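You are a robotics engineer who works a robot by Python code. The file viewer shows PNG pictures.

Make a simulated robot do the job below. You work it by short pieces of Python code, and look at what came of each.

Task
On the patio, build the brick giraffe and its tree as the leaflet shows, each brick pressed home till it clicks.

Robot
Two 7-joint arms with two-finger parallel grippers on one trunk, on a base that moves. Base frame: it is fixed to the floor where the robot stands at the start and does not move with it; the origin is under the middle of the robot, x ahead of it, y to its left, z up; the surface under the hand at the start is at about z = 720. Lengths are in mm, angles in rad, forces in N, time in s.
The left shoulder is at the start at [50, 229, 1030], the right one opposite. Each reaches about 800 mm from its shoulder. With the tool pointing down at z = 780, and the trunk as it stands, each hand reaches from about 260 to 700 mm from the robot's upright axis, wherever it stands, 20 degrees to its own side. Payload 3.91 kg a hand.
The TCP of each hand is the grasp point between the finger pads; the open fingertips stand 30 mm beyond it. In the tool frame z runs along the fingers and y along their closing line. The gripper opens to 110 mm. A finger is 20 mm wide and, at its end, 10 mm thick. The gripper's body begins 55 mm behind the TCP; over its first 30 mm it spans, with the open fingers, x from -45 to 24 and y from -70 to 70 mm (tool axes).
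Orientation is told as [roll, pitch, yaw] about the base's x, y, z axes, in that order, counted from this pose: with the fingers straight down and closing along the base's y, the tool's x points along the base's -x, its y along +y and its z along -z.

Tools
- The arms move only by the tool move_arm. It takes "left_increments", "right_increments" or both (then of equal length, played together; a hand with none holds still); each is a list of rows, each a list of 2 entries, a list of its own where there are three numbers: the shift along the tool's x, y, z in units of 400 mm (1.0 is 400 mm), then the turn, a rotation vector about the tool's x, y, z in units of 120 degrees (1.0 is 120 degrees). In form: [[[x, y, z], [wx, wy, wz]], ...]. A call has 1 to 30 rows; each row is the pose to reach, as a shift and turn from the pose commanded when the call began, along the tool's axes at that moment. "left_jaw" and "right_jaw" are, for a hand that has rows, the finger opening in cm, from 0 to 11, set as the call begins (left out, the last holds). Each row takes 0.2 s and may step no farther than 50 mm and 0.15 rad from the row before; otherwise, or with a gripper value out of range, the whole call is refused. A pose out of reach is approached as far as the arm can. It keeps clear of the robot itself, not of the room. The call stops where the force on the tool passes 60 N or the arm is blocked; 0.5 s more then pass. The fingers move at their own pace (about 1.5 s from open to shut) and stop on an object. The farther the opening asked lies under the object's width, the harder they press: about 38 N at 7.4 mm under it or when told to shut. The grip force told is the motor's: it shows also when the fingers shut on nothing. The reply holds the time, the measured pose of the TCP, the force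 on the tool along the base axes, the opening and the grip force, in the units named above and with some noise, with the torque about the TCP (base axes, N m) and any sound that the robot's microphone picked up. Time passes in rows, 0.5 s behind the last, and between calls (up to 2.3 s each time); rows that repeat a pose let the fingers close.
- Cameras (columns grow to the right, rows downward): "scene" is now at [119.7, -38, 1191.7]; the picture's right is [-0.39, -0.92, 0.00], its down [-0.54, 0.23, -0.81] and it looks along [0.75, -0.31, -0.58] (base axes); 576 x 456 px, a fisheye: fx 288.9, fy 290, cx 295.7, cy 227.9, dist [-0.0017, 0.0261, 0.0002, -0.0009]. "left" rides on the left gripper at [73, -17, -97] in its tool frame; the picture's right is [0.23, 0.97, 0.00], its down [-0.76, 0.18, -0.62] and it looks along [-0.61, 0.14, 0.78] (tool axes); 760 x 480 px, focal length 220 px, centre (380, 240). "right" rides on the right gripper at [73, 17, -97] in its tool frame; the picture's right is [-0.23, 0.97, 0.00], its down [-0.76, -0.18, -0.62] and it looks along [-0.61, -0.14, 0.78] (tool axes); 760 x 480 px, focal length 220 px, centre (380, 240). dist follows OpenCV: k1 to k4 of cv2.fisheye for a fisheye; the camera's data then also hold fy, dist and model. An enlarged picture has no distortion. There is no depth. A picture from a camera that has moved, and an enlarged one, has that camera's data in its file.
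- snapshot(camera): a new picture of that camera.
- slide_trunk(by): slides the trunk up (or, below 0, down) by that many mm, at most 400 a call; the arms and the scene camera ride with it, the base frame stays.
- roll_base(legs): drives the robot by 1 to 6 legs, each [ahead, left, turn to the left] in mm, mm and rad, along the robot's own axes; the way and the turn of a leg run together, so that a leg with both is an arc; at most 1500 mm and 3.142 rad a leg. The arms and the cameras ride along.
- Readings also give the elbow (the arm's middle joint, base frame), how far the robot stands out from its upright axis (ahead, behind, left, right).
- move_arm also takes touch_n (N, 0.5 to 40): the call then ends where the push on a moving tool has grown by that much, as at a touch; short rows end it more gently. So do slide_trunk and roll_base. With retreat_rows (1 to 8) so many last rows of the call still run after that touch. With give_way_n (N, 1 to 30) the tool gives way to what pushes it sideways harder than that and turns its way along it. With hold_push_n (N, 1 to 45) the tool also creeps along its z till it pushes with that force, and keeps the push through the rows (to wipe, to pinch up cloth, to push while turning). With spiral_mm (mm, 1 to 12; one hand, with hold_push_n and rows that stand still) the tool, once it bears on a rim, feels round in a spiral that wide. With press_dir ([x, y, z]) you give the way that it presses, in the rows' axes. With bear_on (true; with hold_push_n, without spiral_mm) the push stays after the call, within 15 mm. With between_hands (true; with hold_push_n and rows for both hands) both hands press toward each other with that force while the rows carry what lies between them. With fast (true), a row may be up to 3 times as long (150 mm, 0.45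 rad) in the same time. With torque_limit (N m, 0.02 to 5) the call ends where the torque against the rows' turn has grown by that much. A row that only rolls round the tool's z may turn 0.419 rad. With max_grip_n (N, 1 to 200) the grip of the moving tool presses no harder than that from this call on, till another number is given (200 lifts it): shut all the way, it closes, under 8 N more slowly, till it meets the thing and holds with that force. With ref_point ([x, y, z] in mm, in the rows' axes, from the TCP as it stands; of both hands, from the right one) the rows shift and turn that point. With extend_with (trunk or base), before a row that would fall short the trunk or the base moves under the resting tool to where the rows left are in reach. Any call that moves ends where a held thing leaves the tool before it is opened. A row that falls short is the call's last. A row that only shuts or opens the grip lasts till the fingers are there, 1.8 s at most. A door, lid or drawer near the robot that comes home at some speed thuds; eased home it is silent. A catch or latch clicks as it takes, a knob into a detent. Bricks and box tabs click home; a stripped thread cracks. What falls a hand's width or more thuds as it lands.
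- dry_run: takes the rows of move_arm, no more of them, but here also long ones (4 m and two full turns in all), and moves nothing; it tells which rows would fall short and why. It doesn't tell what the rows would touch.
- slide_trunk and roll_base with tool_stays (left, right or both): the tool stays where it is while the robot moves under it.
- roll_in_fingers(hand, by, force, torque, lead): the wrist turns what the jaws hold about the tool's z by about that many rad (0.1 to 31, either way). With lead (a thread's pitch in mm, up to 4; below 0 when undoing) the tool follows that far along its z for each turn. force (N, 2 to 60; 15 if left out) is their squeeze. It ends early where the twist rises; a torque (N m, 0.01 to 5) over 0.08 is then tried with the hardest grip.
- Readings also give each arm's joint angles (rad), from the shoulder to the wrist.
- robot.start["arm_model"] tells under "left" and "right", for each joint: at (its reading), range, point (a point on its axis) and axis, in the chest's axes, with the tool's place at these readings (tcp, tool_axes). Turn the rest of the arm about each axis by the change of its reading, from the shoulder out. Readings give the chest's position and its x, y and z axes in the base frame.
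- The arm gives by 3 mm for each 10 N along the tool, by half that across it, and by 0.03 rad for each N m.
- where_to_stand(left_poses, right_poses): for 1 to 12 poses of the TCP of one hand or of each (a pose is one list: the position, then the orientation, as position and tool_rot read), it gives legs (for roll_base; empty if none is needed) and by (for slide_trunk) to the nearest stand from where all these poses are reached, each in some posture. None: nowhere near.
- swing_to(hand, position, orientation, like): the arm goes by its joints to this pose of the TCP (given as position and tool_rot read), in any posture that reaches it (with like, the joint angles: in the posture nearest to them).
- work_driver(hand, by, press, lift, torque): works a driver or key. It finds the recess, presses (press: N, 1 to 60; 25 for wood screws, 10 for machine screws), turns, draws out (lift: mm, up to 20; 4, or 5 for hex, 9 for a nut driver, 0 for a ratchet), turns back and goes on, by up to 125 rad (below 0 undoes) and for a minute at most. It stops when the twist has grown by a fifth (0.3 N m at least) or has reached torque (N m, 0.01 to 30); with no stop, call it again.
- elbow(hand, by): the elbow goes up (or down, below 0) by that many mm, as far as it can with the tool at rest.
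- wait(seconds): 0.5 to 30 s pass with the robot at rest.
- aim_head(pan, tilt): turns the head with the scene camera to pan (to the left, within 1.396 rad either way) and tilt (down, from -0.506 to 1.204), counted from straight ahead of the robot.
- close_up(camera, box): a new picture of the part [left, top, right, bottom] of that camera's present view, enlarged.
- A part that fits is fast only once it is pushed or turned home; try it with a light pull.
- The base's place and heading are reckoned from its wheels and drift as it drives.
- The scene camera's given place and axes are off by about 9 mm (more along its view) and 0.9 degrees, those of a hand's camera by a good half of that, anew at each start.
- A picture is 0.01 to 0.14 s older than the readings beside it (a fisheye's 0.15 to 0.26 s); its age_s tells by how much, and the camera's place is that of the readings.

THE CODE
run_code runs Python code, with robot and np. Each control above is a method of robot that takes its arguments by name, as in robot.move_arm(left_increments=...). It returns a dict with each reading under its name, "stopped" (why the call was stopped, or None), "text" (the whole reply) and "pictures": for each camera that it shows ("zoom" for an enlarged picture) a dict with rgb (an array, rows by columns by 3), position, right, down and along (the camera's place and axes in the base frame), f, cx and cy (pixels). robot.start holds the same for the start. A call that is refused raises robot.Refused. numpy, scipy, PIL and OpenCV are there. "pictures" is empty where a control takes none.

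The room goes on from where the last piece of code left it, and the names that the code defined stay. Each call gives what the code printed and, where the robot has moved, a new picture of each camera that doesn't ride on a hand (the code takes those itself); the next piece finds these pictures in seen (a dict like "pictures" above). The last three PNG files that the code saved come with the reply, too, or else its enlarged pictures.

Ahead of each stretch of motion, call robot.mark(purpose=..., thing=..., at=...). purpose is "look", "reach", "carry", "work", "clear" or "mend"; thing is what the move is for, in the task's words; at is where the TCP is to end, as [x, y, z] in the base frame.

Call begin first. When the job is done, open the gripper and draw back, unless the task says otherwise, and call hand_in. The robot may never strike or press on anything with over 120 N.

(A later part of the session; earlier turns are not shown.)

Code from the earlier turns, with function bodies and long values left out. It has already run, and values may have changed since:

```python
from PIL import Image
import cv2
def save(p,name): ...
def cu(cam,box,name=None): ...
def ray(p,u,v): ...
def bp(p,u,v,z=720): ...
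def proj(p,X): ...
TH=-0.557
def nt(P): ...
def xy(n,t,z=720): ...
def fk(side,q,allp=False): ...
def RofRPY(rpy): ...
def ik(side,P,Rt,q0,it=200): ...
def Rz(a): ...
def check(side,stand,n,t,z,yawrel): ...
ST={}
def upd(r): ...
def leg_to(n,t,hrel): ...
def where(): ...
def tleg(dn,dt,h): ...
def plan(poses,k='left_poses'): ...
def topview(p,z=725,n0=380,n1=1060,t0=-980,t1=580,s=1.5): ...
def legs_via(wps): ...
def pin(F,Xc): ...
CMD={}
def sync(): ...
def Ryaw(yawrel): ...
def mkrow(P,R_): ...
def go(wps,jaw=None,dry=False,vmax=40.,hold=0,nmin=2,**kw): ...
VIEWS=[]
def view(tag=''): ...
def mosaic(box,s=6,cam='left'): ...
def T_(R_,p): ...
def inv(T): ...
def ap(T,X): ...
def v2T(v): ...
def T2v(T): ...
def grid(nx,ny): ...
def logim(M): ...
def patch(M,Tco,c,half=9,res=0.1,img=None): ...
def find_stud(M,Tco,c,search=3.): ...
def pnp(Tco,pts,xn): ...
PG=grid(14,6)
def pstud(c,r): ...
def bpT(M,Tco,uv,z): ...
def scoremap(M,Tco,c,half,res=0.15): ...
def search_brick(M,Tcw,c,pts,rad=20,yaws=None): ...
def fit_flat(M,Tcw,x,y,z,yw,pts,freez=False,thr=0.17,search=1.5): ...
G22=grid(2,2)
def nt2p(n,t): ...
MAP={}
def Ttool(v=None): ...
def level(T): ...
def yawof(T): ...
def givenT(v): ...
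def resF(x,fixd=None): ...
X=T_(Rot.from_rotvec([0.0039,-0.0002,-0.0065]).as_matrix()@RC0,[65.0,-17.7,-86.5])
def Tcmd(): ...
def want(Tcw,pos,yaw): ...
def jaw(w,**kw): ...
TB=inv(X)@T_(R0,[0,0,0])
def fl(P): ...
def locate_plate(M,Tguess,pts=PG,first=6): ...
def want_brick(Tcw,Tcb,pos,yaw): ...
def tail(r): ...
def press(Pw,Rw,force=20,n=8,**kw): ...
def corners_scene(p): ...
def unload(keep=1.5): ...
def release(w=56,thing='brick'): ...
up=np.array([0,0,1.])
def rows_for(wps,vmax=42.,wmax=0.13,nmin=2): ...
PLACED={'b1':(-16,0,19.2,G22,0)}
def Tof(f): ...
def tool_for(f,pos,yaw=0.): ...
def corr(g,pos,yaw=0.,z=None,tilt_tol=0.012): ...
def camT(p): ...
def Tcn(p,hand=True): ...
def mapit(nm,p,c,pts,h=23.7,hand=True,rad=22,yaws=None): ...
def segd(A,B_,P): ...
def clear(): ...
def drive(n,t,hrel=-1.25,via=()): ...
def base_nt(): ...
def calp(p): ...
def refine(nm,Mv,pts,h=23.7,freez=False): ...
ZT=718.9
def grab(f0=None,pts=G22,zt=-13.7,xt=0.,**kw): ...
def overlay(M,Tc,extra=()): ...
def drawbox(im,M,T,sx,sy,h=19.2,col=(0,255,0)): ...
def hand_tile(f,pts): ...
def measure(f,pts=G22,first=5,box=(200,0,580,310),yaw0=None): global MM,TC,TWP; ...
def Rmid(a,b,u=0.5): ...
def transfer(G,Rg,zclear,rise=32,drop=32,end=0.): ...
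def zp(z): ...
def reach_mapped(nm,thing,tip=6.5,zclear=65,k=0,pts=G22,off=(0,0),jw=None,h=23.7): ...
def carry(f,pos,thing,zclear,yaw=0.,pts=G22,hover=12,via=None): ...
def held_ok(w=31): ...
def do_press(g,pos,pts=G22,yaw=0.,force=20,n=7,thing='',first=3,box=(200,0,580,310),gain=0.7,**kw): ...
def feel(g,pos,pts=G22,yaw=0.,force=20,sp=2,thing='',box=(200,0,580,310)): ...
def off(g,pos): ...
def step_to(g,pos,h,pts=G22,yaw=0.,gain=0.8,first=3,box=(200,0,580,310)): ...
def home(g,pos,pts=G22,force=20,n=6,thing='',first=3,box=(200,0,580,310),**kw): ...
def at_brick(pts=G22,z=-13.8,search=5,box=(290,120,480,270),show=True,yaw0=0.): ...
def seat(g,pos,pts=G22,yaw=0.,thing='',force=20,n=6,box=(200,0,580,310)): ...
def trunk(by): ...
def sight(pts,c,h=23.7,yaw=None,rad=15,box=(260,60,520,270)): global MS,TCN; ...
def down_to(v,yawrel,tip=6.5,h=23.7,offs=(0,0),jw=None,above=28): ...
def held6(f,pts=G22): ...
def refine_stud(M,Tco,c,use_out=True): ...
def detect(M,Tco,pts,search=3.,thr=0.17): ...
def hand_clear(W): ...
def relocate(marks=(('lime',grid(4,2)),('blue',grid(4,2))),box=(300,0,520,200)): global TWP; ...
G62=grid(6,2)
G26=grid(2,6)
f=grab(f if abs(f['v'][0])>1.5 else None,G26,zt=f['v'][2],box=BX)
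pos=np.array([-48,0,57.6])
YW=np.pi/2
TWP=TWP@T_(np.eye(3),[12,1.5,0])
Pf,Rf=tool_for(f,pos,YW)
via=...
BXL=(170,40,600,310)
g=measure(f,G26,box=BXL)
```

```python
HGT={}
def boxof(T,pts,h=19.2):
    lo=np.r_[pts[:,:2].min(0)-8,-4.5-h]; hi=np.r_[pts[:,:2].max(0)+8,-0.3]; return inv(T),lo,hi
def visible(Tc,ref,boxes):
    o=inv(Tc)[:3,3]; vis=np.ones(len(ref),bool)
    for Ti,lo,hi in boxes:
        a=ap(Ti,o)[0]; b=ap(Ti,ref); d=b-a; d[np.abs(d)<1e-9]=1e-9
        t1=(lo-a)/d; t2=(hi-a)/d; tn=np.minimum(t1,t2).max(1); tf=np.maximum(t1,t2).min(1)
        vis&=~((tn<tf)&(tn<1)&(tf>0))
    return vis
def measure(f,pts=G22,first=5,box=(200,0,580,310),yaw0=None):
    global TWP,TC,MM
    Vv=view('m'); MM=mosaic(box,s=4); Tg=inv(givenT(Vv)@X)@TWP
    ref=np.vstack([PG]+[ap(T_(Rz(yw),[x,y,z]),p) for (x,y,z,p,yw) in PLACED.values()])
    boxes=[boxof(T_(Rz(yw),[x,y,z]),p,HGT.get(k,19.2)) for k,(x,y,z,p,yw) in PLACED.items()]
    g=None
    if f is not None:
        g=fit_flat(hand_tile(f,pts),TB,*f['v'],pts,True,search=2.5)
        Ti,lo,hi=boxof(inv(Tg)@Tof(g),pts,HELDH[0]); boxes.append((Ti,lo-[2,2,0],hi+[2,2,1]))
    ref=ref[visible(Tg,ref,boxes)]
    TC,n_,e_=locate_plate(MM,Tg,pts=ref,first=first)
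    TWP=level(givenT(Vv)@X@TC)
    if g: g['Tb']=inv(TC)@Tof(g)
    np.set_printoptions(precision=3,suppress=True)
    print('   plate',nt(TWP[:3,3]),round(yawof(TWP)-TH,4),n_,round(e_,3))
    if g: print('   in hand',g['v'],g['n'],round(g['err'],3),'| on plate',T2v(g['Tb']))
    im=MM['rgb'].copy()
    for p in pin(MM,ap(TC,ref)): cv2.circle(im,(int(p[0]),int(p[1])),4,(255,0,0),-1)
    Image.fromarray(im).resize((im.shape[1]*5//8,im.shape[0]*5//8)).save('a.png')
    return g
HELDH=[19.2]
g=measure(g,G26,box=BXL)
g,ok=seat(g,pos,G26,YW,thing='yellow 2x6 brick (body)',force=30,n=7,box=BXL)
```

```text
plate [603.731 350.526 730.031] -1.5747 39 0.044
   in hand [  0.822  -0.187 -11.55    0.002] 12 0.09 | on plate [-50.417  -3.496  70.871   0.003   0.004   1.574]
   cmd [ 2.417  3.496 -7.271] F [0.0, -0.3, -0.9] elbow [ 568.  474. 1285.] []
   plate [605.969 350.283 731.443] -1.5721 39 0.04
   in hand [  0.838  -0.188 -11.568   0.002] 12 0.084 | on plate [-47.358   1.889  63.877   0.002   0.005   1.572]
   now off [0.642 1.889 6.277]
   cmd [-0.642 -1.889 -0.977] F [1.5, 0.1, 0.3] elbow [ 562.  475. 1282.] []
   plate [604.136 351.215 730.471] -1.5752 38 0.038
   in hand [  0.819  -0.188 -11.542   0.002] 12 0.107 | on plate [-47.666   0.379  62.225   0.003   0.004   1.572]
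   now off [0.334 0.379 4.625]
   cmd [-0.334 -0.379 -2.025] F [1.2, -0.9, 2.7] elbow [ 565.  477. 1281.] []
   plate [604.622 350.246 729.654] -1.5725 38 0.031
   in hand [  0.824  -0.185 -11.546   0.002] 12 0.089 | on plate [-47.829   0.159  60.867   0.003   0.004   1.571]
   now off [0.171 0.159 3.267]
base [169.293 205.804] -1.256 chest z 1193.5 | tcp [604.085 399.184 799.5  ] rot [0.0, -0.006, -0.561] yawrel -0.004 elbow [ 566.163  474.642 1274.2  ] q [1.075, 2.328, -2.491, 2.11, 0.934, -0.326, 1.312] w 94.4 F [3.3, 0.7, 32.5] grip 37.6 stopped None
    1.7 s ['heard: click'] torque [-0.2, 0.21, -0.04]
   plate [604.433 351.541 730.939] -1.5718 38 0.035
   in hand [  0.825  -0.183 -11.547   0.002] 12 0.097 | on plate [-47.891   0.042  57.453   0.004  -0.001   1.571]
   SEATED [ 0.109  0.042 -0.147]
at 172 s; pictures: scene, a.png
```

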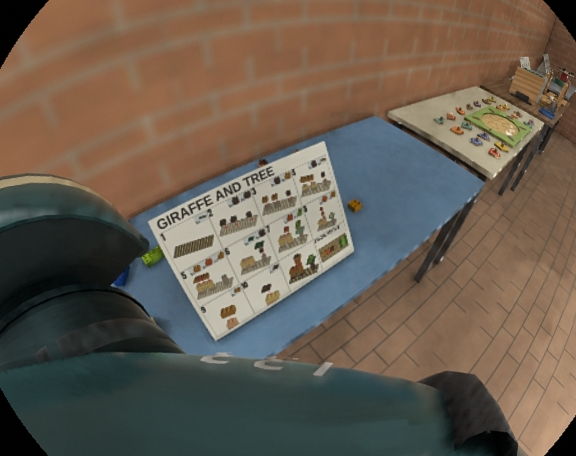

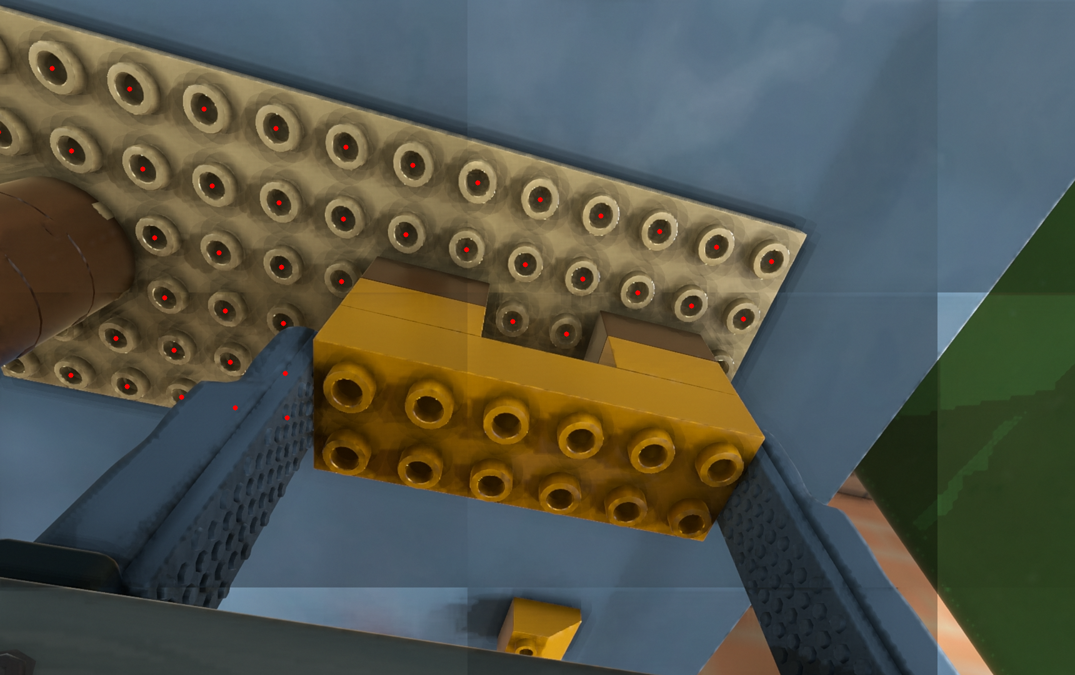

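```python
PLACED['y26']=(-48,0,57.6,G62,0)
release(110,'yellow 2x6 brick (body)')
def hover_mapped(nm,thing,k=0,pts=G22,zclear=100,jw=None,above=36,offs=(0,0),first=None,tip=6.5,h=23.7):
    v=MAP[nm]; yw=v[3]+k*np.pi/2
    G=ap(TWP,np.r_[v[:2]+(Rz(yw)@np.r_[offs,0])[:2],-10.9+tip+30])[0]; Rg=RofRPY([0,0,yawof(TWP)+yw])
    robot.mark(purpose='reach',thing=thing,at=fl(G))
    P0=CMD['P']; A=np.r_[P0[:2],max(P0[2]+30,zp(zclear))]
    if first is not None: go([(A,CMD['R'],30)]); W=[]
    else: W=[(A,CMD['R'],26)]
    Mid=A*0.45+G*0.55; Mid[2]=A[2]+4
    W+=[(Mid,Rmid(CMD['R'],Rg,0.6)),(G+above*up,Rg)]
    t=robot.dry_run(left_increments=rows_for(W)[0])['text']
    if t!='every row is in reach': print(t); return None
    go(W,jaw=jw); clear()
    return sight(pts,nt(ap(TWP,v[:3])[0])[:2],h=h,yaw=v[3]+yawof(TWP)-TH,rad=7)
v=hover_mapped('o1','orange 2x2 brick',jw=52,first=True)
assert v is not None
r=down_to(v,v[3],tip=5); assert r is not None and not r['stopped']
f=at_brick(z=-11.3)
```

```text
unloaded F [0.9, -1.4, 1.5] []
base [169.293 205.804] -1.256 chest z 1193.6 | tcp [603.789 399.47  798.   ] rot [0.007, 0.002, -0.569] yawrel -0.012 elbow [ 569.367  476.873 1278.1  ] q [1.07, 2.323, -2.487, 2.114, 0.932, -0.33, 1.312] w 109.7 F [0.9, -0.4, -0.3] grip 0.1 stopped None
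    []
base [169.3 205.8] -1.256 chest z 1193.7 | tcp [603.9 400.1 833.1] rot [0.007, 0.002, -0.569] yawrel -0.012 elbow [ 568.6  459.2 1314.3] q [0.88, 2.351, -2.36, 2.187, 1.025, -0.269, 1.269] w 109.7 F [0.8, 0.1, -0.2] grip 0.1 stopped None
   err [0.4 0.5 2.2] []
base [169.3 205.8] -1.256 chest z 1193.7 | tcp [782.5 365.5 794.8] rot [0.001, -0.001, -1.981] yawrel -1.424 elbow [ 695.6  298.  1260.7] q [-0.276, 1.876, -1.438, 1.588, 0.508, 0.316, 0.958] w 52.2 F [0.0, 0.1, 0.5] grip 0.1 stopped None
   err [-0.2 -1.5  2.3] []
   axis to leaflet: upper 295 fore 235 hand 249 body 237 cam 319 shoulder [ 402.  226. 1194.]
   seen [782.181 366.739 743.924  -1.43 ] 4 0.04 0.42 table 720.2
base [169.3 205.8] -1.256 chest z 1193.7 | tcp [781.2 367.1 756.7] rot [0.003, -0.001, -1.979] yawrel -1.422 elbow [ 699.7  309.1 1230.4] q [-0.3, 1.761, -1.391, 1.499, 0.475, 0.281, 0.983] w 52.2 F [0.5, -0.7, 0.0] grip 0.1 stopped None
   err [-0.   0.3  2.5] []
   axis to leaflet: upper 279 fore 227 hand 251 body 248 cam 327 shoulder [ 402.  226. 1194.]
   in hand [  1.277   0.11  -13.926  -0.006] 4 0.033 0.41
at 178 s; pictures: scene, L.png, a.png
```

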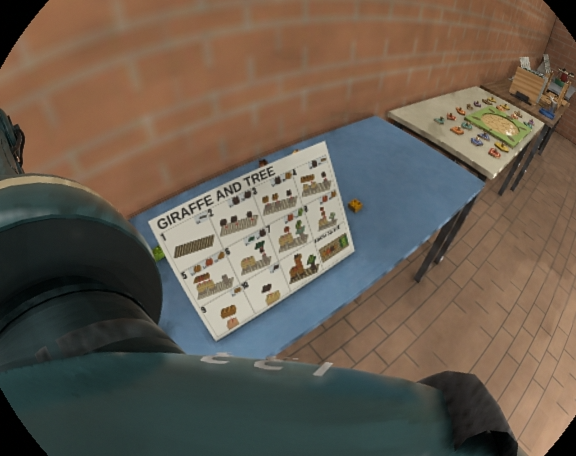

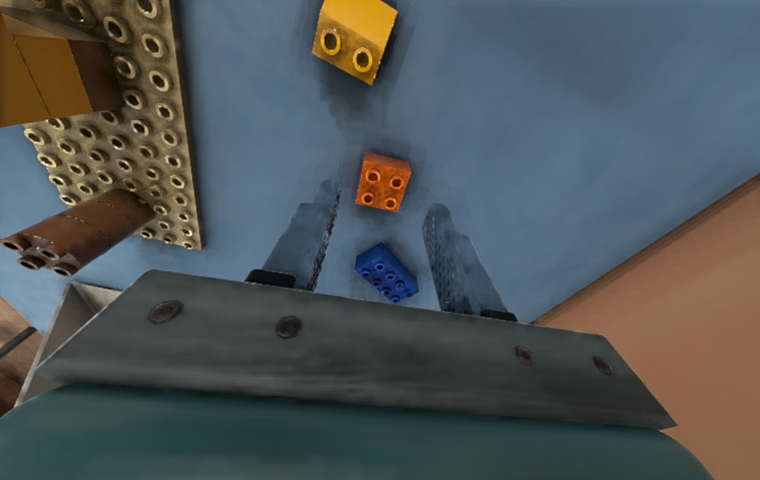

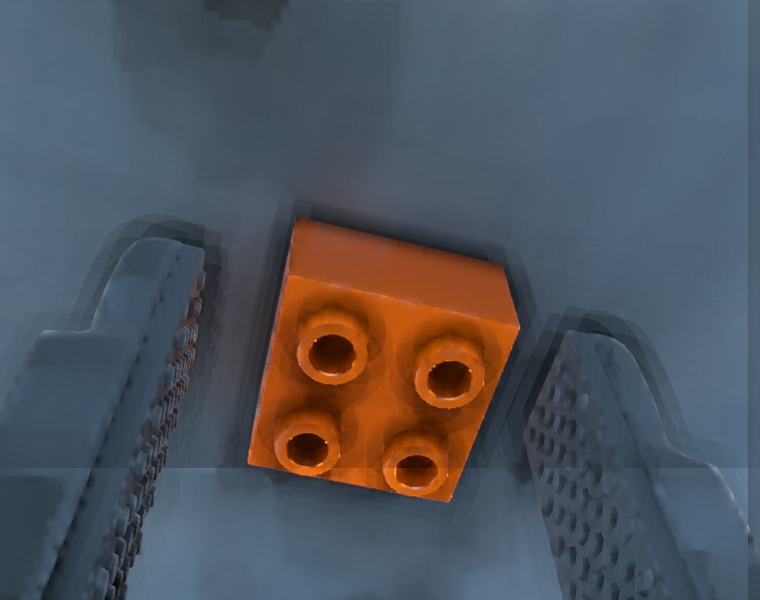

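```python
f=grab(None,zt=f['v'][2]); held_ok()
pos=np.array([-48,0,76.8])
def carry2(f,pos,thing,yaw=0.,pts=G22,hover=11,extra=22,rise=45,box=(200,0,580,310),shift=(0,0),via=()):
    Pf,Rf=tool_for(f,np.array(pos)+[shift[0],shift[1],0],yaw)
    robot.mark(purpose='carry',thing=thing,at=fl(tool_for(f,pos,yaw)[0]))
    P0=CMD['P']; top=Pf+(hover+extra)*up
    if len(via): W=list(via)
    else:
        A=P0+rise*up; Mid=A*0.55+top*0.45; Mid[2]=max(top[2]+2,A[2])
        W=[(A,CMD['R'],28),(Mid,Rmid(CMD['R'],Rf,0.6))]
    W+=[(top,Rf),(Pf+hover*up,Rf,20)]
    t=robot.dry_run(left_increments=rows_for(W)[0])['text']
    if t!='every row is in reach': print(t); return None
    go(W); clear()
    return measure(f,pts,box=box)
g=carry2(f,pos,'orange 2x2 brick (back)')
if g is not None and np.abs(off(g,pos)[:2]).max()<6: g,ok=seat(g,pos,thing='orange 2x2 brick (back)')
```

```text
base [169.293 205.804] -1.256 chest z 1193.7 | tcp [779.168 367.559 756.3  ] rot [0.001, -0.001, -1.987] yawrel -1.43 elbow [ 698.323  308.965 1231.   ] q [-0.297, 1.763, -1.396, 1.503, 0.478, 0.279, 0.97] w 30.3 F [0.4, 0.2, -0.9] grip 38.4 stopped None
    []
   in hand [  1.377  -0.256 -13.174   0.006] 4 0.058 0.4
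base [169.3 205.8] -1.256 chest z 1193.7 | tcp [604.7 401.7 832.3] rot [0.0, -0.004, -2.134] yawrel -1.577 elbow [ 600.6  427.9 1320.1] q [0.707, 2.241, -2.33, 2.18, 0.48, -0.127, 0.332] w 30.3 F [-0.1, 0.5, 0.7] grip 38.4 stopped None
   err [0.3 0.7 0.4] []
   axis to leaflet: upper 346 fore 267 hand 255 body 256 cam 339 shoulder [ 402.  226. 1194.]
   plate [604.357 350.516 729.362] -1.5722 34 0.062
   in hand [  1.586  -0.195 -13.418   0.007] 4 0.026 | on plate [-48.603  -0.333  88.17   -0.001  -0.004   0.004]
   cmd [ 0.603  0.333 -5.37 ] F [-0.5, -1.1, 0.1] elbow [ 603.  430. 1316.] []
   plate [603.783 351.183 730.307] -1.5749 34 0.053
   in hand [  1.57   -0.201 -13.399   0.007] 4 0.024 | on plate [-47.511   0.061  82.633  -0.001  -0.005   0.004]
   now off [0.489 0.061 5.833]
   cmd [-0.489 -0.061 -3.233] F [0.2, -0.2, 0.4] elbow [ 603.  432. 1314.] []
   plate [604.734 352.124 731.282] -1.5765 37 0.057
   in hand [  1.623  -0.186 -13.481   0.007] 4 0.021 | on plate [-47.837   0.126  79.93   -0.001  -0.005  -0.002]
   now off [0.163 0.126 3.13 ]
base [169.293 205.804] -1.256 chest z 1193.1 | tcp [604.216 401.621 820.7  ] rot [0.004, -0.006, -2.139] yawrel -1.582 elbow [ 604.635  431.216 1309.   ] q [0.771, 2.215, -2.375, 2.149, 0.466, -0.143, 0.333] w 30.3 F [1.5, -1.7, 23.0] grip 38.3 stopped None
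    1.4 s ['heard: click'] torque [-0.05, 0.06, 0.03]
   plate [604.923 352.001 731.969] -1.5758 37 0.056
   in hand [  1.624  -0.174 -13.477   0.007] 4 0.021 | on plate [-47.815   0.024  76.459   0.003  -0.004  -0.001]
   SEATED [ 0.185  0.024 -0.341]
at 185 s; pictures: scene, a.png
```

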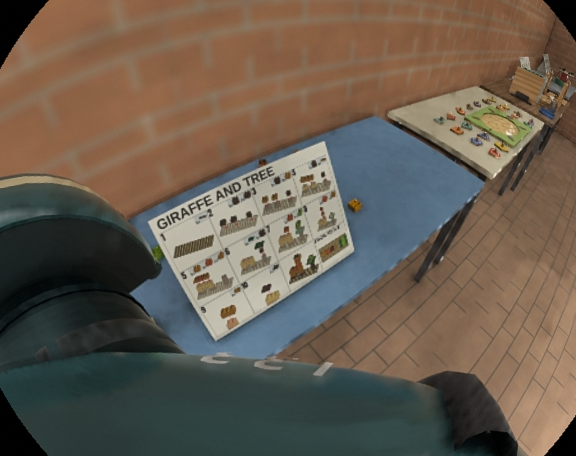

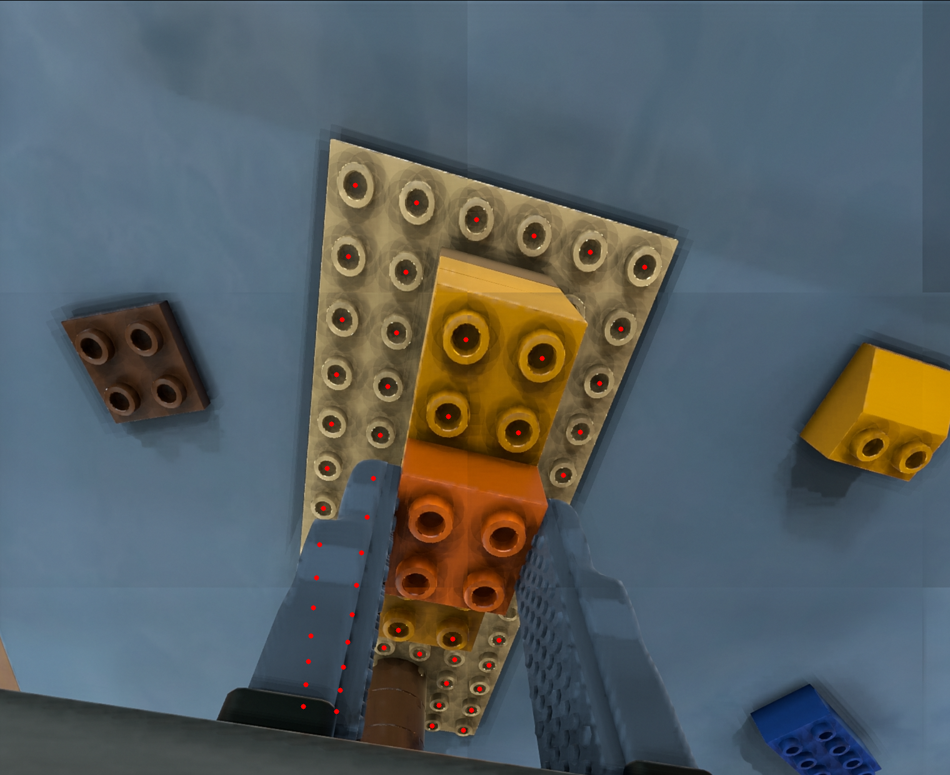

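```python
PLACED['o1']=(-48,0,76.8,G22,0)
release(52,'orange 2x2 brick (back)')
G12=grid(1,2)
v=hover_mapped('slope','yellow slope brick',pts=G12,zclear=122,offs=(-6,0),tip=4)
assert v is not None
x,y,z,yw=v; 
r=down_to(np.array([x,y,ZT+0.6+23.7 if abs(z-ZT-24.3)>1.5 else z,yw]),yw,tip=4,offs=(-6,0)); assert r is not None and not r['stopped']
f=at_brick(G12,z=-10.3,search=10)
```

```text
unloaded F [0.9, 0.1, 1.5] []
base [169.293 205.804] -1.256 chest z 1192.2 | tcp [604.354 401.589 820.9  ] rot [0.002, -0.006, -2.139] yawrel -1.582 elbow [ 605.598  430.048 1308.7  ] q [0.766, 2.218, -2.37, 2.154, 0.466, -0.147, 0.333] w 52.4 F [0.3, -0.1, 0.5] grip 0.1 stopped None
    []
base [169.3 205.8] -1.256 chest z 1192.3 | tcp [739.5 433.7 787.8] rot [-0.004, 0.001, -2.174] yawrel -1.617 elbow [ 675.6  350.2 1261. ] q [0.307, 1.868, -2.065, 1.614, 0.604, 0.293, 0.487] w 52.4 F [0.3, 0.0, 0.1] grip 0.1 stopped None
   err [-0.2  0.6 -3.3] []
   axis to leaflet: upper 310 fore 280 hand 297 body 300 cam 381 shoulder [ 401.  227. 1192.]
   seen [739.725 427.065 742.898  -1.609] 2 0.0 0.42 table 719.2
base [169.3 205.8] -1.256 chest z 1192.3 | tcp [740.2 431.1 753.7] rot [-0.002, 0.001, -2.165] yawrel -1.608 elbow [ 687.   345.9 1224.3] q [0.419, 1.758, -2.19, 1.527, 0.723, 0.286, 0.407] w 52.4 F [-0.1, -0.3, -0.6] grip 0.1 stopped None
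   err [-0.3 -1.8 -0.6] []
   axis to leaflet: upper 293 fore 269 hand 299 body 302 cam 384 shoulder [ 401.  227. 1192.]
   in hand [ 5.708 -0.685 -9.626 -0.001] 2 0.001 0.42
at 189 s; pictures: scene, L.png, a.png
```

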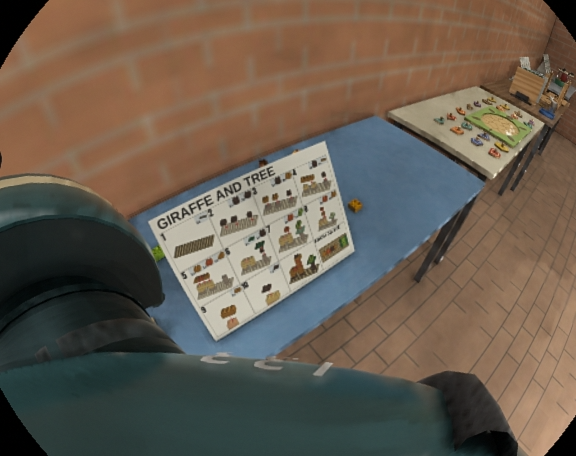

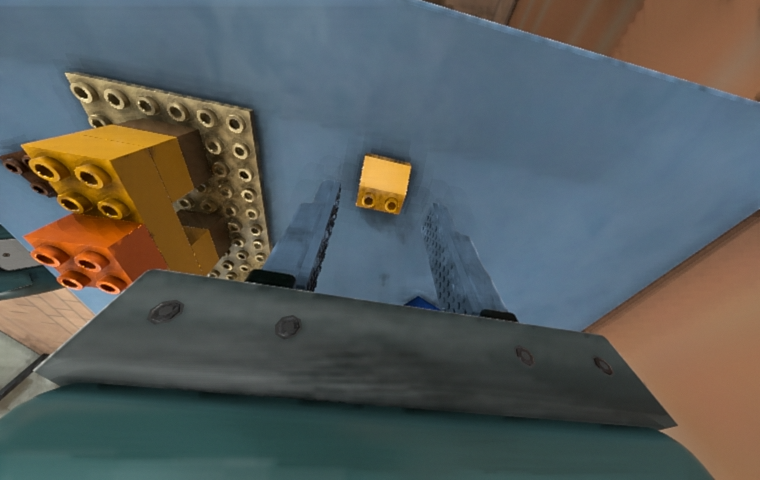

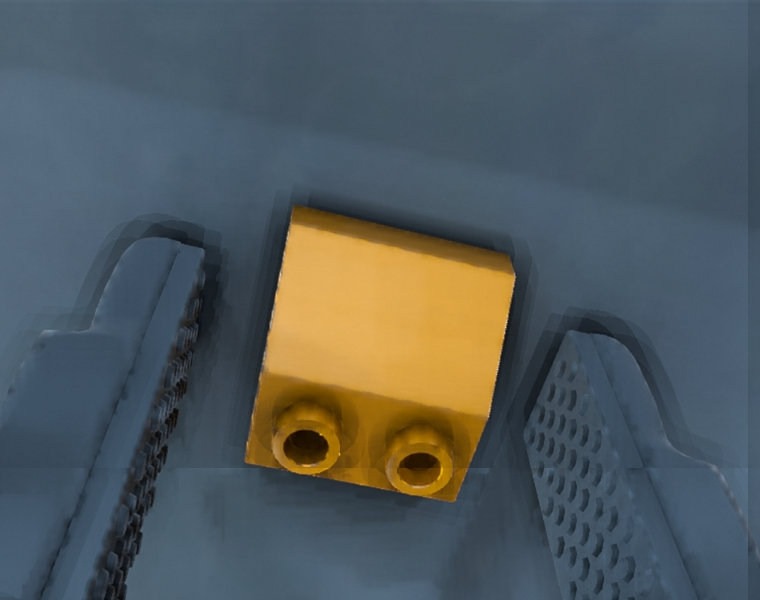

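```python
f=grab(None,G12,zt=f['v'][2],search=10); held_ok()
pos=np.array([-72,0,76.8])
g=carry2(f,pos,'yellow slope brick (rump)',pts=G12,shift=(-5,0),rise=55)
print(off(g,pos))
Mh=hand_tile(g,np.vstack([G12,G12-[20,0,0]])); im=Mh['rgb'].copy(); drawbox(im,Mh,Tof(g)@T_(np.eye(3),[-8,0,0]),15.9,15.9); Image.fromarray(im).save('b.png')
```

```text
base [169.293 205.804] -1.256 chest z 1192.3 | tcp [740.176 430.925 753.8  ] rot [-0.002, 0.001, -2.165] yawrel -1.608 elbow [ 686.956  345.945 1224.3  ] q [0.419, 1.758, -2.189, 1.529, 0.723, 0.286, 0.407] w 30.9 F [1.0, 0.3, -0.2] grip 38.3 stopped None
    []
   in hand [ 5.59  -0.24  -9.78   0.003] 2 0.0 0.4
base [169.3 205.8] -1.256 chest z 1192.3 | tcp [605.1 433.9 826.9] rot [-0.003, 0.004, -2.14] yawrel -1.583 elbow [ 597.9  434.  1319.9] q [0.745, 2.246, -2.416, 2.094, 0.529, -0.054, 0.229] w 30.9 F [0.0, 0.4, 0.0] grip 38.3 stopped None
   err [-0.8 -0.4 -2.6] []
   axis to leaflet: upper 347 fore 296 hand 289 body 287 cam 370 shoulder [ 401.  228. 1192.]
   plate [605.49  352.292 729.984] -1.5759 29 0.046
   in hand [ 5.326 -0.384 -9.303  0.011] 2 0.0 | on plate [-76.499   0.887  87.341  -0.005   0.005   0.004]
[-4.499  0.887 10.541]
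at 191 s; pictures: scene, a.png, b.png
```

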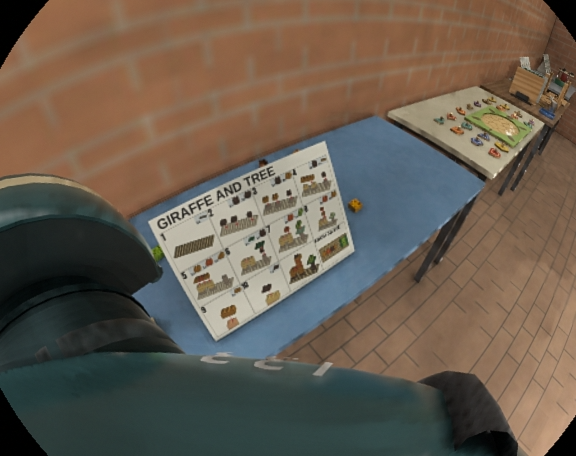

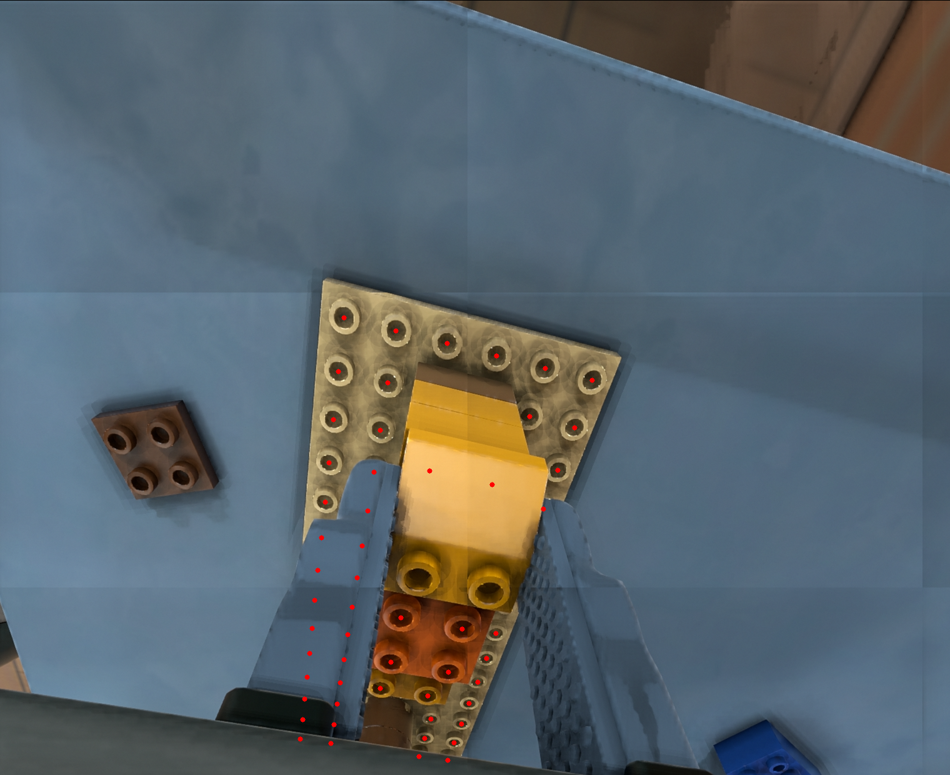

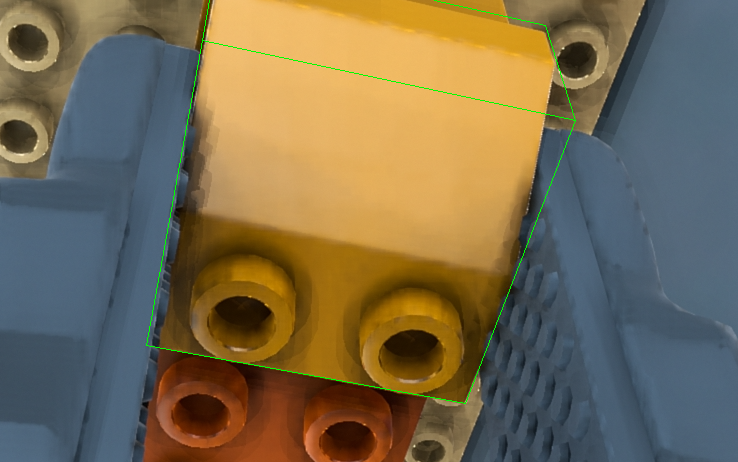

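```python
def seat_beside(g,pos,pts,side,thing,yaw=0.):
    ext=12
    def err(g): return np.hypot(*off(g,pos)[:2])
    g=step_to(g,pos+[0.7*side,0,0],6.0,pts,yaw)
    if err(g)>1.6: g=step_to(g,pos+[0.2*side,0,0],5.3,pts,yaw)
    g=step_to(g,pos,2.6,pts,yaw)
    if off(g,pos)[2]>3.6 and err(g)>0.6: print('NOT ENTERED'); return g,False
    return home(g,pos,pts,20,6,thing)
g,ok=seat_beside(g,pos,G12,-1,'yellow slope brick (rump)')
```

```text
cmd [ 3.799 -0.887 -4.541] F [0.3, 0.4, -0.1] elbow [ 598.  436. 1313.] []
   plate [606.001 351.295 730.943] -1.576 26 0.053
   in hand [ 5.707 -0.211 -9.899  0.003] 2 0.001 | on plate [-73.161   0.018  83.026  -0.005   0.005  -0.003]
   now off [-0.461  0.018  6.226]
   cmd [ 1.161 -0.018 -3.626] F [0.8, -1.0, -0.5] elbow [ 600.  436. 1311.] []
   plate [604.952 351.513 730.641] -1.5768 26 0.048
   in hand [ 5.32  -0.385 -9.284  0.01 ] 2 0.001 | on plate [-72.671   0.395  81.241  -0.004   0.006   0.004]
   now off [-0.671  0.395  4.441]
NOT ENTERED
at 193 s; pictures: scene, a.png
```

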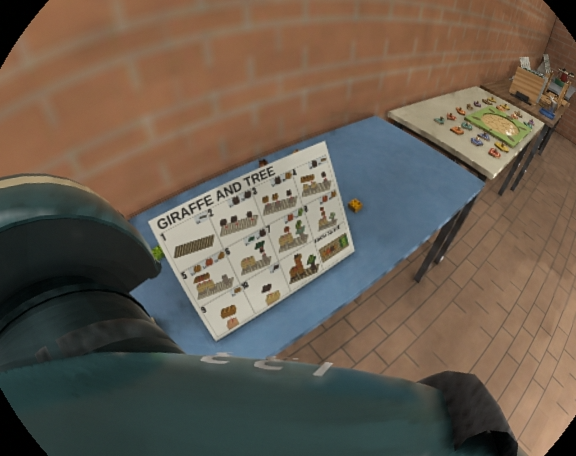

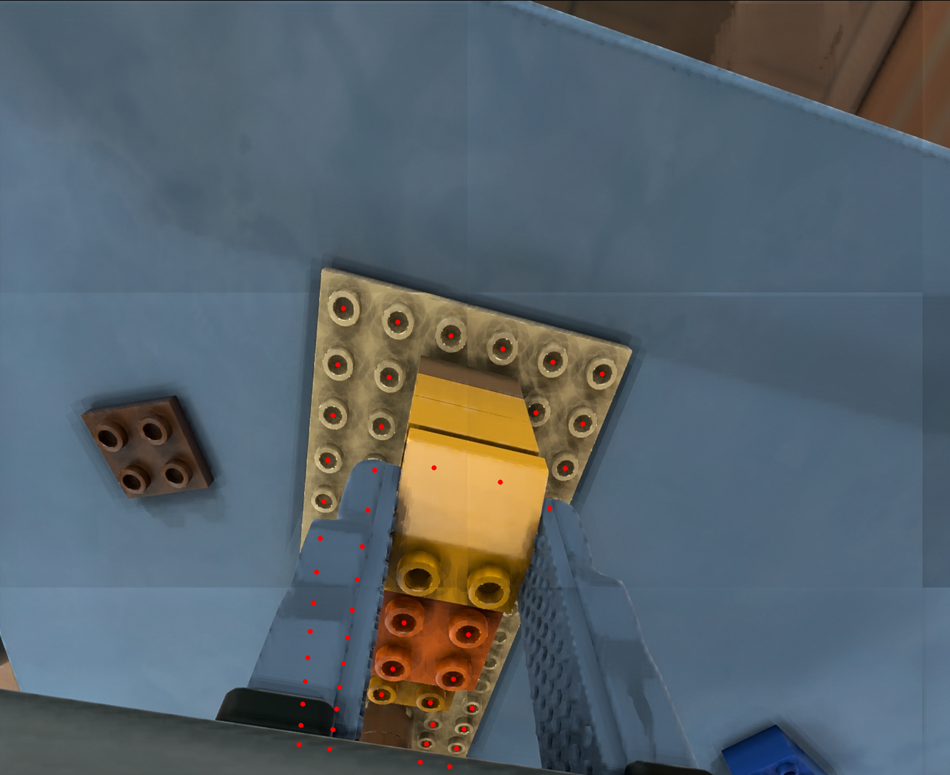

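```python
g=step_to(g,pos,2.6,G12)
if off(g,pos)[2]<3.7 or np.hypot(*off(g,pos)[:2])<0.55: g,ok=home(g,pos,G12,20,6,'yellow slope brick (rump)')
```

```text
cmd [ 0.671 -0.395 -1.841] F [0.5, 0.2, 3.8] elbow [ 598.  435. 1312.] []
   plate [603.22  351.735 729.85 ] -1.5764 26 0.063
   in hand [ 5.697 -0.207 -9.894  0.003] 2 0.001 | on plate [-71.737   0.116  79.832  -0.004   0.006  -0.002]
   now off [0.263 0.116 3.032]
base [169.293 205.804] -1.256 chest z 1192.4 | tcp [605.726 430.599 817.1  ] rot [0.0, 0.004, -2.137] yawrel -1.58 elbow [ 597.961  440.608 1306.5  ] q [0.806, 2.231, -2.45, 2.08, 0.522, -0.086, 0.232] w 30.9 F [0.1, -1.9, 21.5] grip 37.8 stopped None
    1.4 s ['heard: click'] torque [-0.04, 0.03, -0.01]
   plate [605.569 352.05  729.802] -1.5761 24 0.03
   in hand [ 5.38  -0.364 -9.371  0.01 ] 2 0.001 | on plate [-72.08   -0.08   77.12   -0.002   0.006   0.005]
   SEATED [-0.08 -0.08  0.32]
at 195 s; pictures: scene, a.png
```

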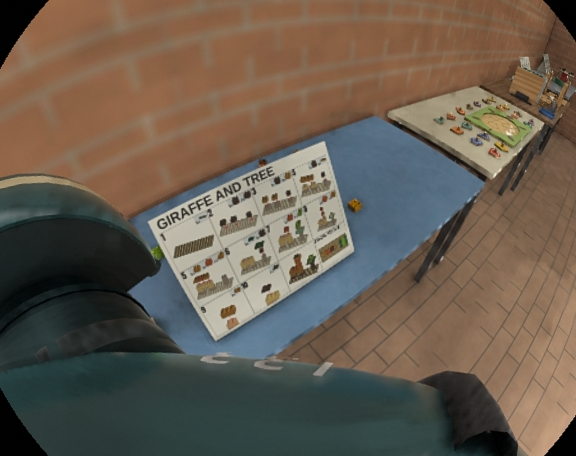

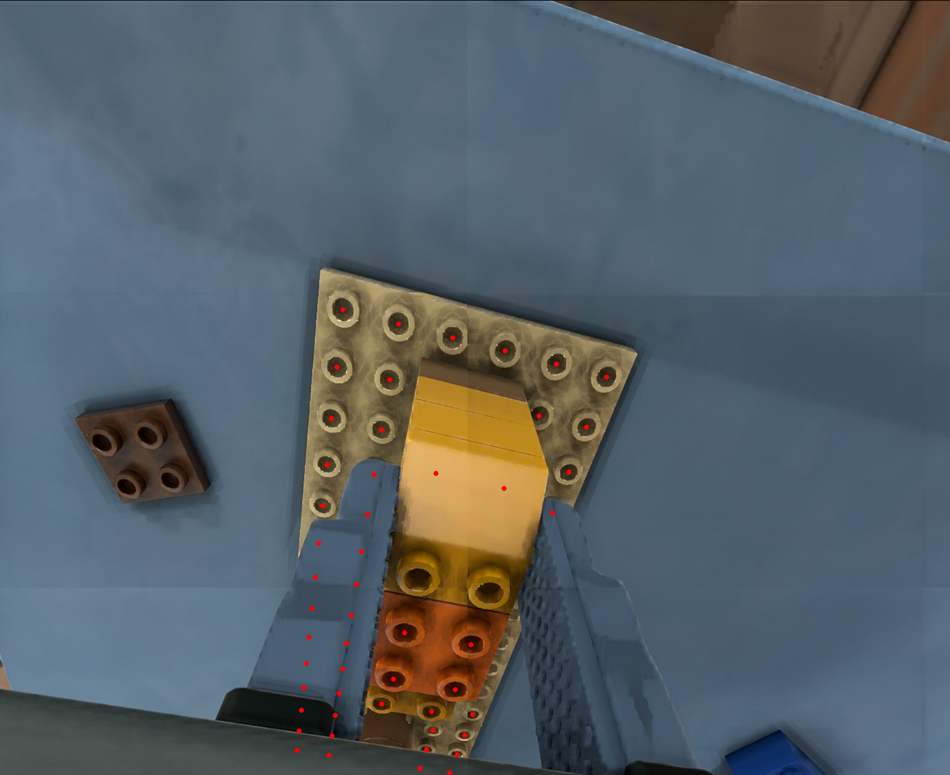

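```python
PLACED['slope']=(-72,0,76.8,G12,0)
release(52,'yellow slope brick (rump)')
c=np.array([750,-305.]); yg=-0.21-np.pi/2
robot.mark(purpose='reach',thing='yellow 2x2 brick',at=fl(xy(c[0],c[1],755.5)))
W=[(CMD['P']+38*up,CMD['R'],26),(xy(735,330,875),Ryaw(-1.68)),(xy(825,140,865),Ryaw(yg))]
hand_clear(W)
t=robot.dry_run(left_increments=rows_for(W)[0])['text']
if t=='every row is in reach':
    r=go(W); clear()
```

```text
unloaded F [-0.3, 0.1, 3.1] []
base [169.293 205.804] -1.256 chest z 1193.2 | tcp [605.024 429.456 815.3  ] rot [-0.002, 0.004, -2.137] yawrel -1.58 elbow [ 601.711  438.937 1304.1  ] q [0.808, 2.232, -2.45, 2.084, 0.52, -0.091, 0.232] w 51.9 F [-0.1, 1.1, 0.0] grip 0.0 stopped None
    []
   hand to leaflet 68, to wall 145 13 rows: every row is in reach
base [169.3 205.8] -1.256 chest z 1194.0 | tcp [824.7 136.7 866.8] rot [0.004, 0.001, -2.341] yawrel -1.784 elbow [ 668.9  122.3 1314.1] q [-0.911, 2.389, -0.726, 1.607, 0.469, 0.483, 1.215] w 51.9 F [-0.7, -0.2, 0.2] grip 0.1 stopped None
   err [-2.  -2.6  1.8] []
   axis to leaflet: upper 304 fore 175 hand 158 body 110 cam 173 shoulder [ 402.  227. 1194.]
at 199 s; pictures: scene
```

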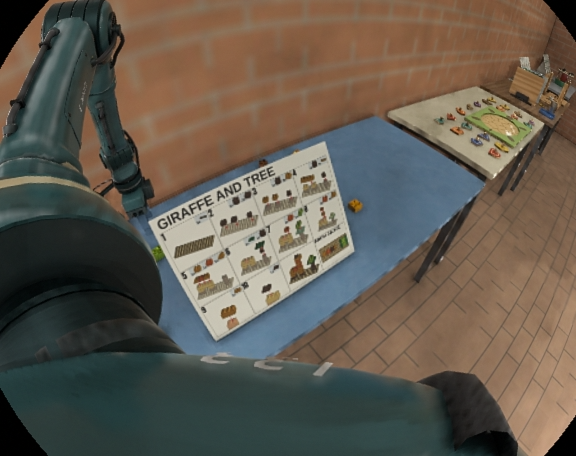

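```python
r=drive(160,-222)
v=sight(G22,c,rad=22,box=(180,40,480,260))
pc=calp(VIEWS[-1]['full'])
```

```text
base [ 160.4 -234.8] -1.256 chest z 1194.0 | tcp [ 815.1 -302.3  867.5] rot [0.004, 0.002, -2.344] yawrel -1.787 elbow [ 659.  -313.8 1314.5] q [-0.909, 2.388, -0.728, 1.609, 0.469, 0.48, 1.213] w 51.9 F [0.5, 1.0, -0.9] grip 0.1 stopped None
   []
   axis to leaflet: upper 306 fore 167 hand 149 body 101 cam 148 shoulder [ 393. -212. 1194.]
   seen [ 748.124 -307.87   743.417   -0.199] 4 0.02 0.4 table 719.7
at 202 s; pictures: scene, L.png
```

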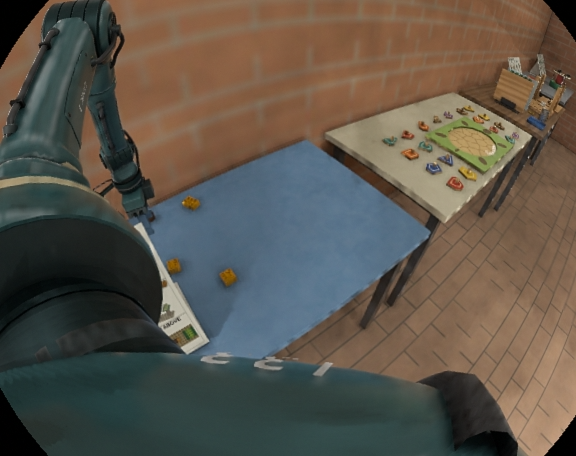

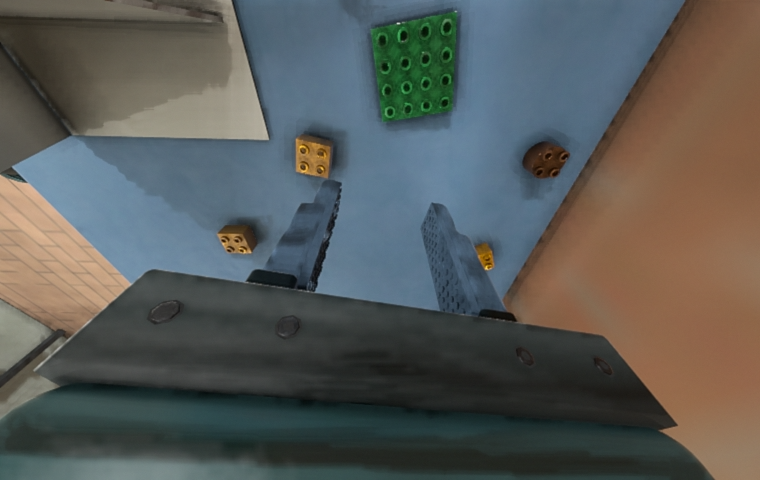

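```python
print('foot corner',nt(bp(pc,268,140,722)),'back edge',nt(bp(pc,686,0,ZT)),nt(bp(pc,505,300,ZT)))
Mx=mosaic([360,0,590,200],s=4)
mapit('green',Mx,(843,-232),grid(4,4),10.9); mapit('r4',Mx,(985,-298),G22); mapit('y_d',MS,(632,-416),G22)
yg=v[3]-np.pi/2; G=xy(v[0],v[1],v[2]-23.7+6.5+30); Rg=Ryaw(yg)
W=[(G+xy(38,0,48),Rg),(G+28*up,Rg,30)]
hand_clear(W+[(G,Rg,20)])
r=go(W); clear()
v=sight(G22,v[:2],rad=7)
```

```text
foot corner [ 701.999 -295.342  722.   ] back edge [1034.717 -192.584  718.9  ] [1036.453 -550.759  718.9  ]
green 840.8 -239.6 yaw 0.17 score 0.4
r4 979.2 -306.7 yaw -0.05 score 0.41
y_d 631.2 -416.4 yaw 0.01 score 0.4
   hand to leaflet 45, to wall 162 6 rows: every row is in reach
base [ 160.4 -235.2] -1.256 chest z 1194.5 | tcp [ 747.2 -309.   783.7] rot [0.004, 0.001, -2.328] yawrel -1.771 elbow [ 679.6 -306.  1267.2] q [-1.094, 2.272, -0.45, 1.723, 0.435, 0.161, 1.25] w 51.9 F [-0.8, -0.2, -0.7] grip 0.0 stopped None
   err [-1.4 -0.5 -0.5] []
   axis to leaflet: upper 273 fore 80 hand 84 body 86 cam 118 shoulder [ 393. -212. 1194.]
   seen [ 747.506 -308.045  742.586   -0.202] 4 0.043 0.41 table 718.9
at 203 s; pictures: scene, L.png
```

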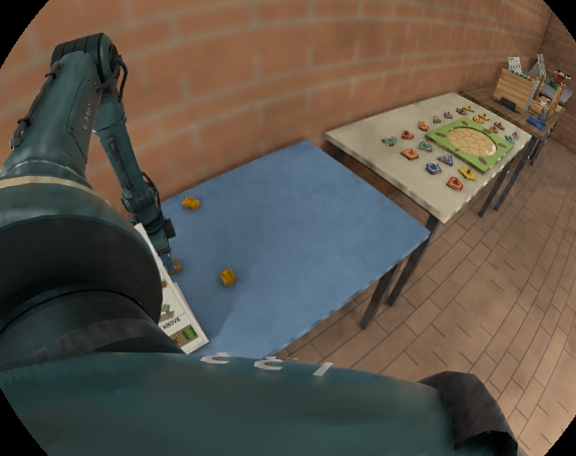

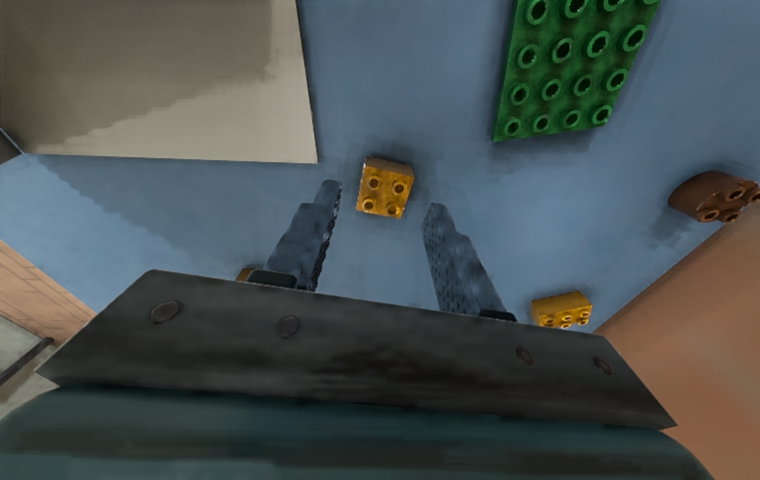

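```python
r=down_to(v,v[3]-np.pi/2); assert r is not None and not r['stopped']
f=at_brick(z=-12.8); assert np.abs(f['v'][:2]).max()<4.5
f=grab(f if abs(f['v'][0])>2.5 else None,zt=f['v'][2]); held_ok()
pos=np.array([-16,0,76.8])
robot.mark(purpose='carry',thing='yellow 2x2 brick (shoulder)',at=fl(tool_for(f,pos)[0]))
W=[(CMD['P']+xy(2,0,26),CMD['R'],26),(CMD['P']+xy(42,5,52),CMD['R']),(xy(825,-250,875),Ryaw(-1.571))]
hand_clear(W)
t=robot.dry_run(left_increments=rows_for(W)[0])['text']; assert t=='every row is in reach'
r=go(W); clear()
assert not r['stopped'] and ST['left_elbow'][2]>1130
r=drive(157,196)
o=relocate()
```

```text
base [ 160.4 -235.2] -1.256 chest z 1193.5 | tcp [ 747.8 -306.8  756.8] rot [0.002, 0.001, -2.328] yawrel -1.771 elbow [ 689.4 -281.9 1238.9] q [-1.164, 2.149, -0.305, 1.656, -0.311, 0.136, 1.913] w 51.9 F [0.4, -0.4, -0.6] grip 0.1 stopped None
   err [0.4 0.7 1. ] []
   axis to leaflet: upper 252 fore 75 hand 91 body 100 cam 132 shoulder [ 393. -212. 1194.]
   in hand [  0.916   0.313 -12.778   0.002] 4 0.069 0.4
base [ 160.362 -235.174] -1.256 chest z 1193.5 | tcp [ 747.827 -306.614  756.8  ] rot [0.002, 0.001, -2.328] yawrel -1.771 elbow [ 689.407 -281.854 1238.9  ] q [-1.164, 2.149, -0.305, 1.656, -0.307, 0.136, 1.911] w 30.5 F [-0.2, -0.6, -0.8] grip 37.8 stopped None
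    []
   in hand [  0.875  -0.281 -12.409  -0.002] 4 0.067 0.4
   hand to leaflet 46, to wall 148 6 rows: every row is in reach
base [ 160.4 -235.2] -1.256 chest z 1192.2 | tcp [ 826.3 -249.9  876.6] rot [-0.001, -0.006, -2.134] yawrel -1.577 elbow [ 675.3 -209.7 1322.5] q [-0.473, 2.138, -0.873, 1.604, -0.278, 0.487, 1.859] w 30.5 F [0.1, 0.1, 0.4] grip 37.6 stopped None
   err [ 1.2 -0.7  1.6] []
   axis to leaflet: upper 306 fore 182 hand 161 body 106 cam 142 shoulder [ 393. -213. 1192.]
base [165.4 199.2] -1.265 chest z 1192.3 | tcp [829.2 181.7 877. ] rot [-0.003, -0.002, -2.132] yawrel -1.575 elbow [ 677.   222.  1324.8] q [-0.482, 2.14, -0.866, 1.602, -0.276, 0.489, 1.866] w 30.5 F [0.2, 0.2, -0.4] grip 37.8 stopped None
   []
   axis to leaflet: upper 314 fore 188 hand 168 body 115 cam 186 shoulder [ 396.  223. 1192.]
   lime shift -15.9 -1.7 0.0 0.3
   blue shift -0.9 1.5 0.0 0.26
at 210 s; pictures: scene, a.png, L.png
```

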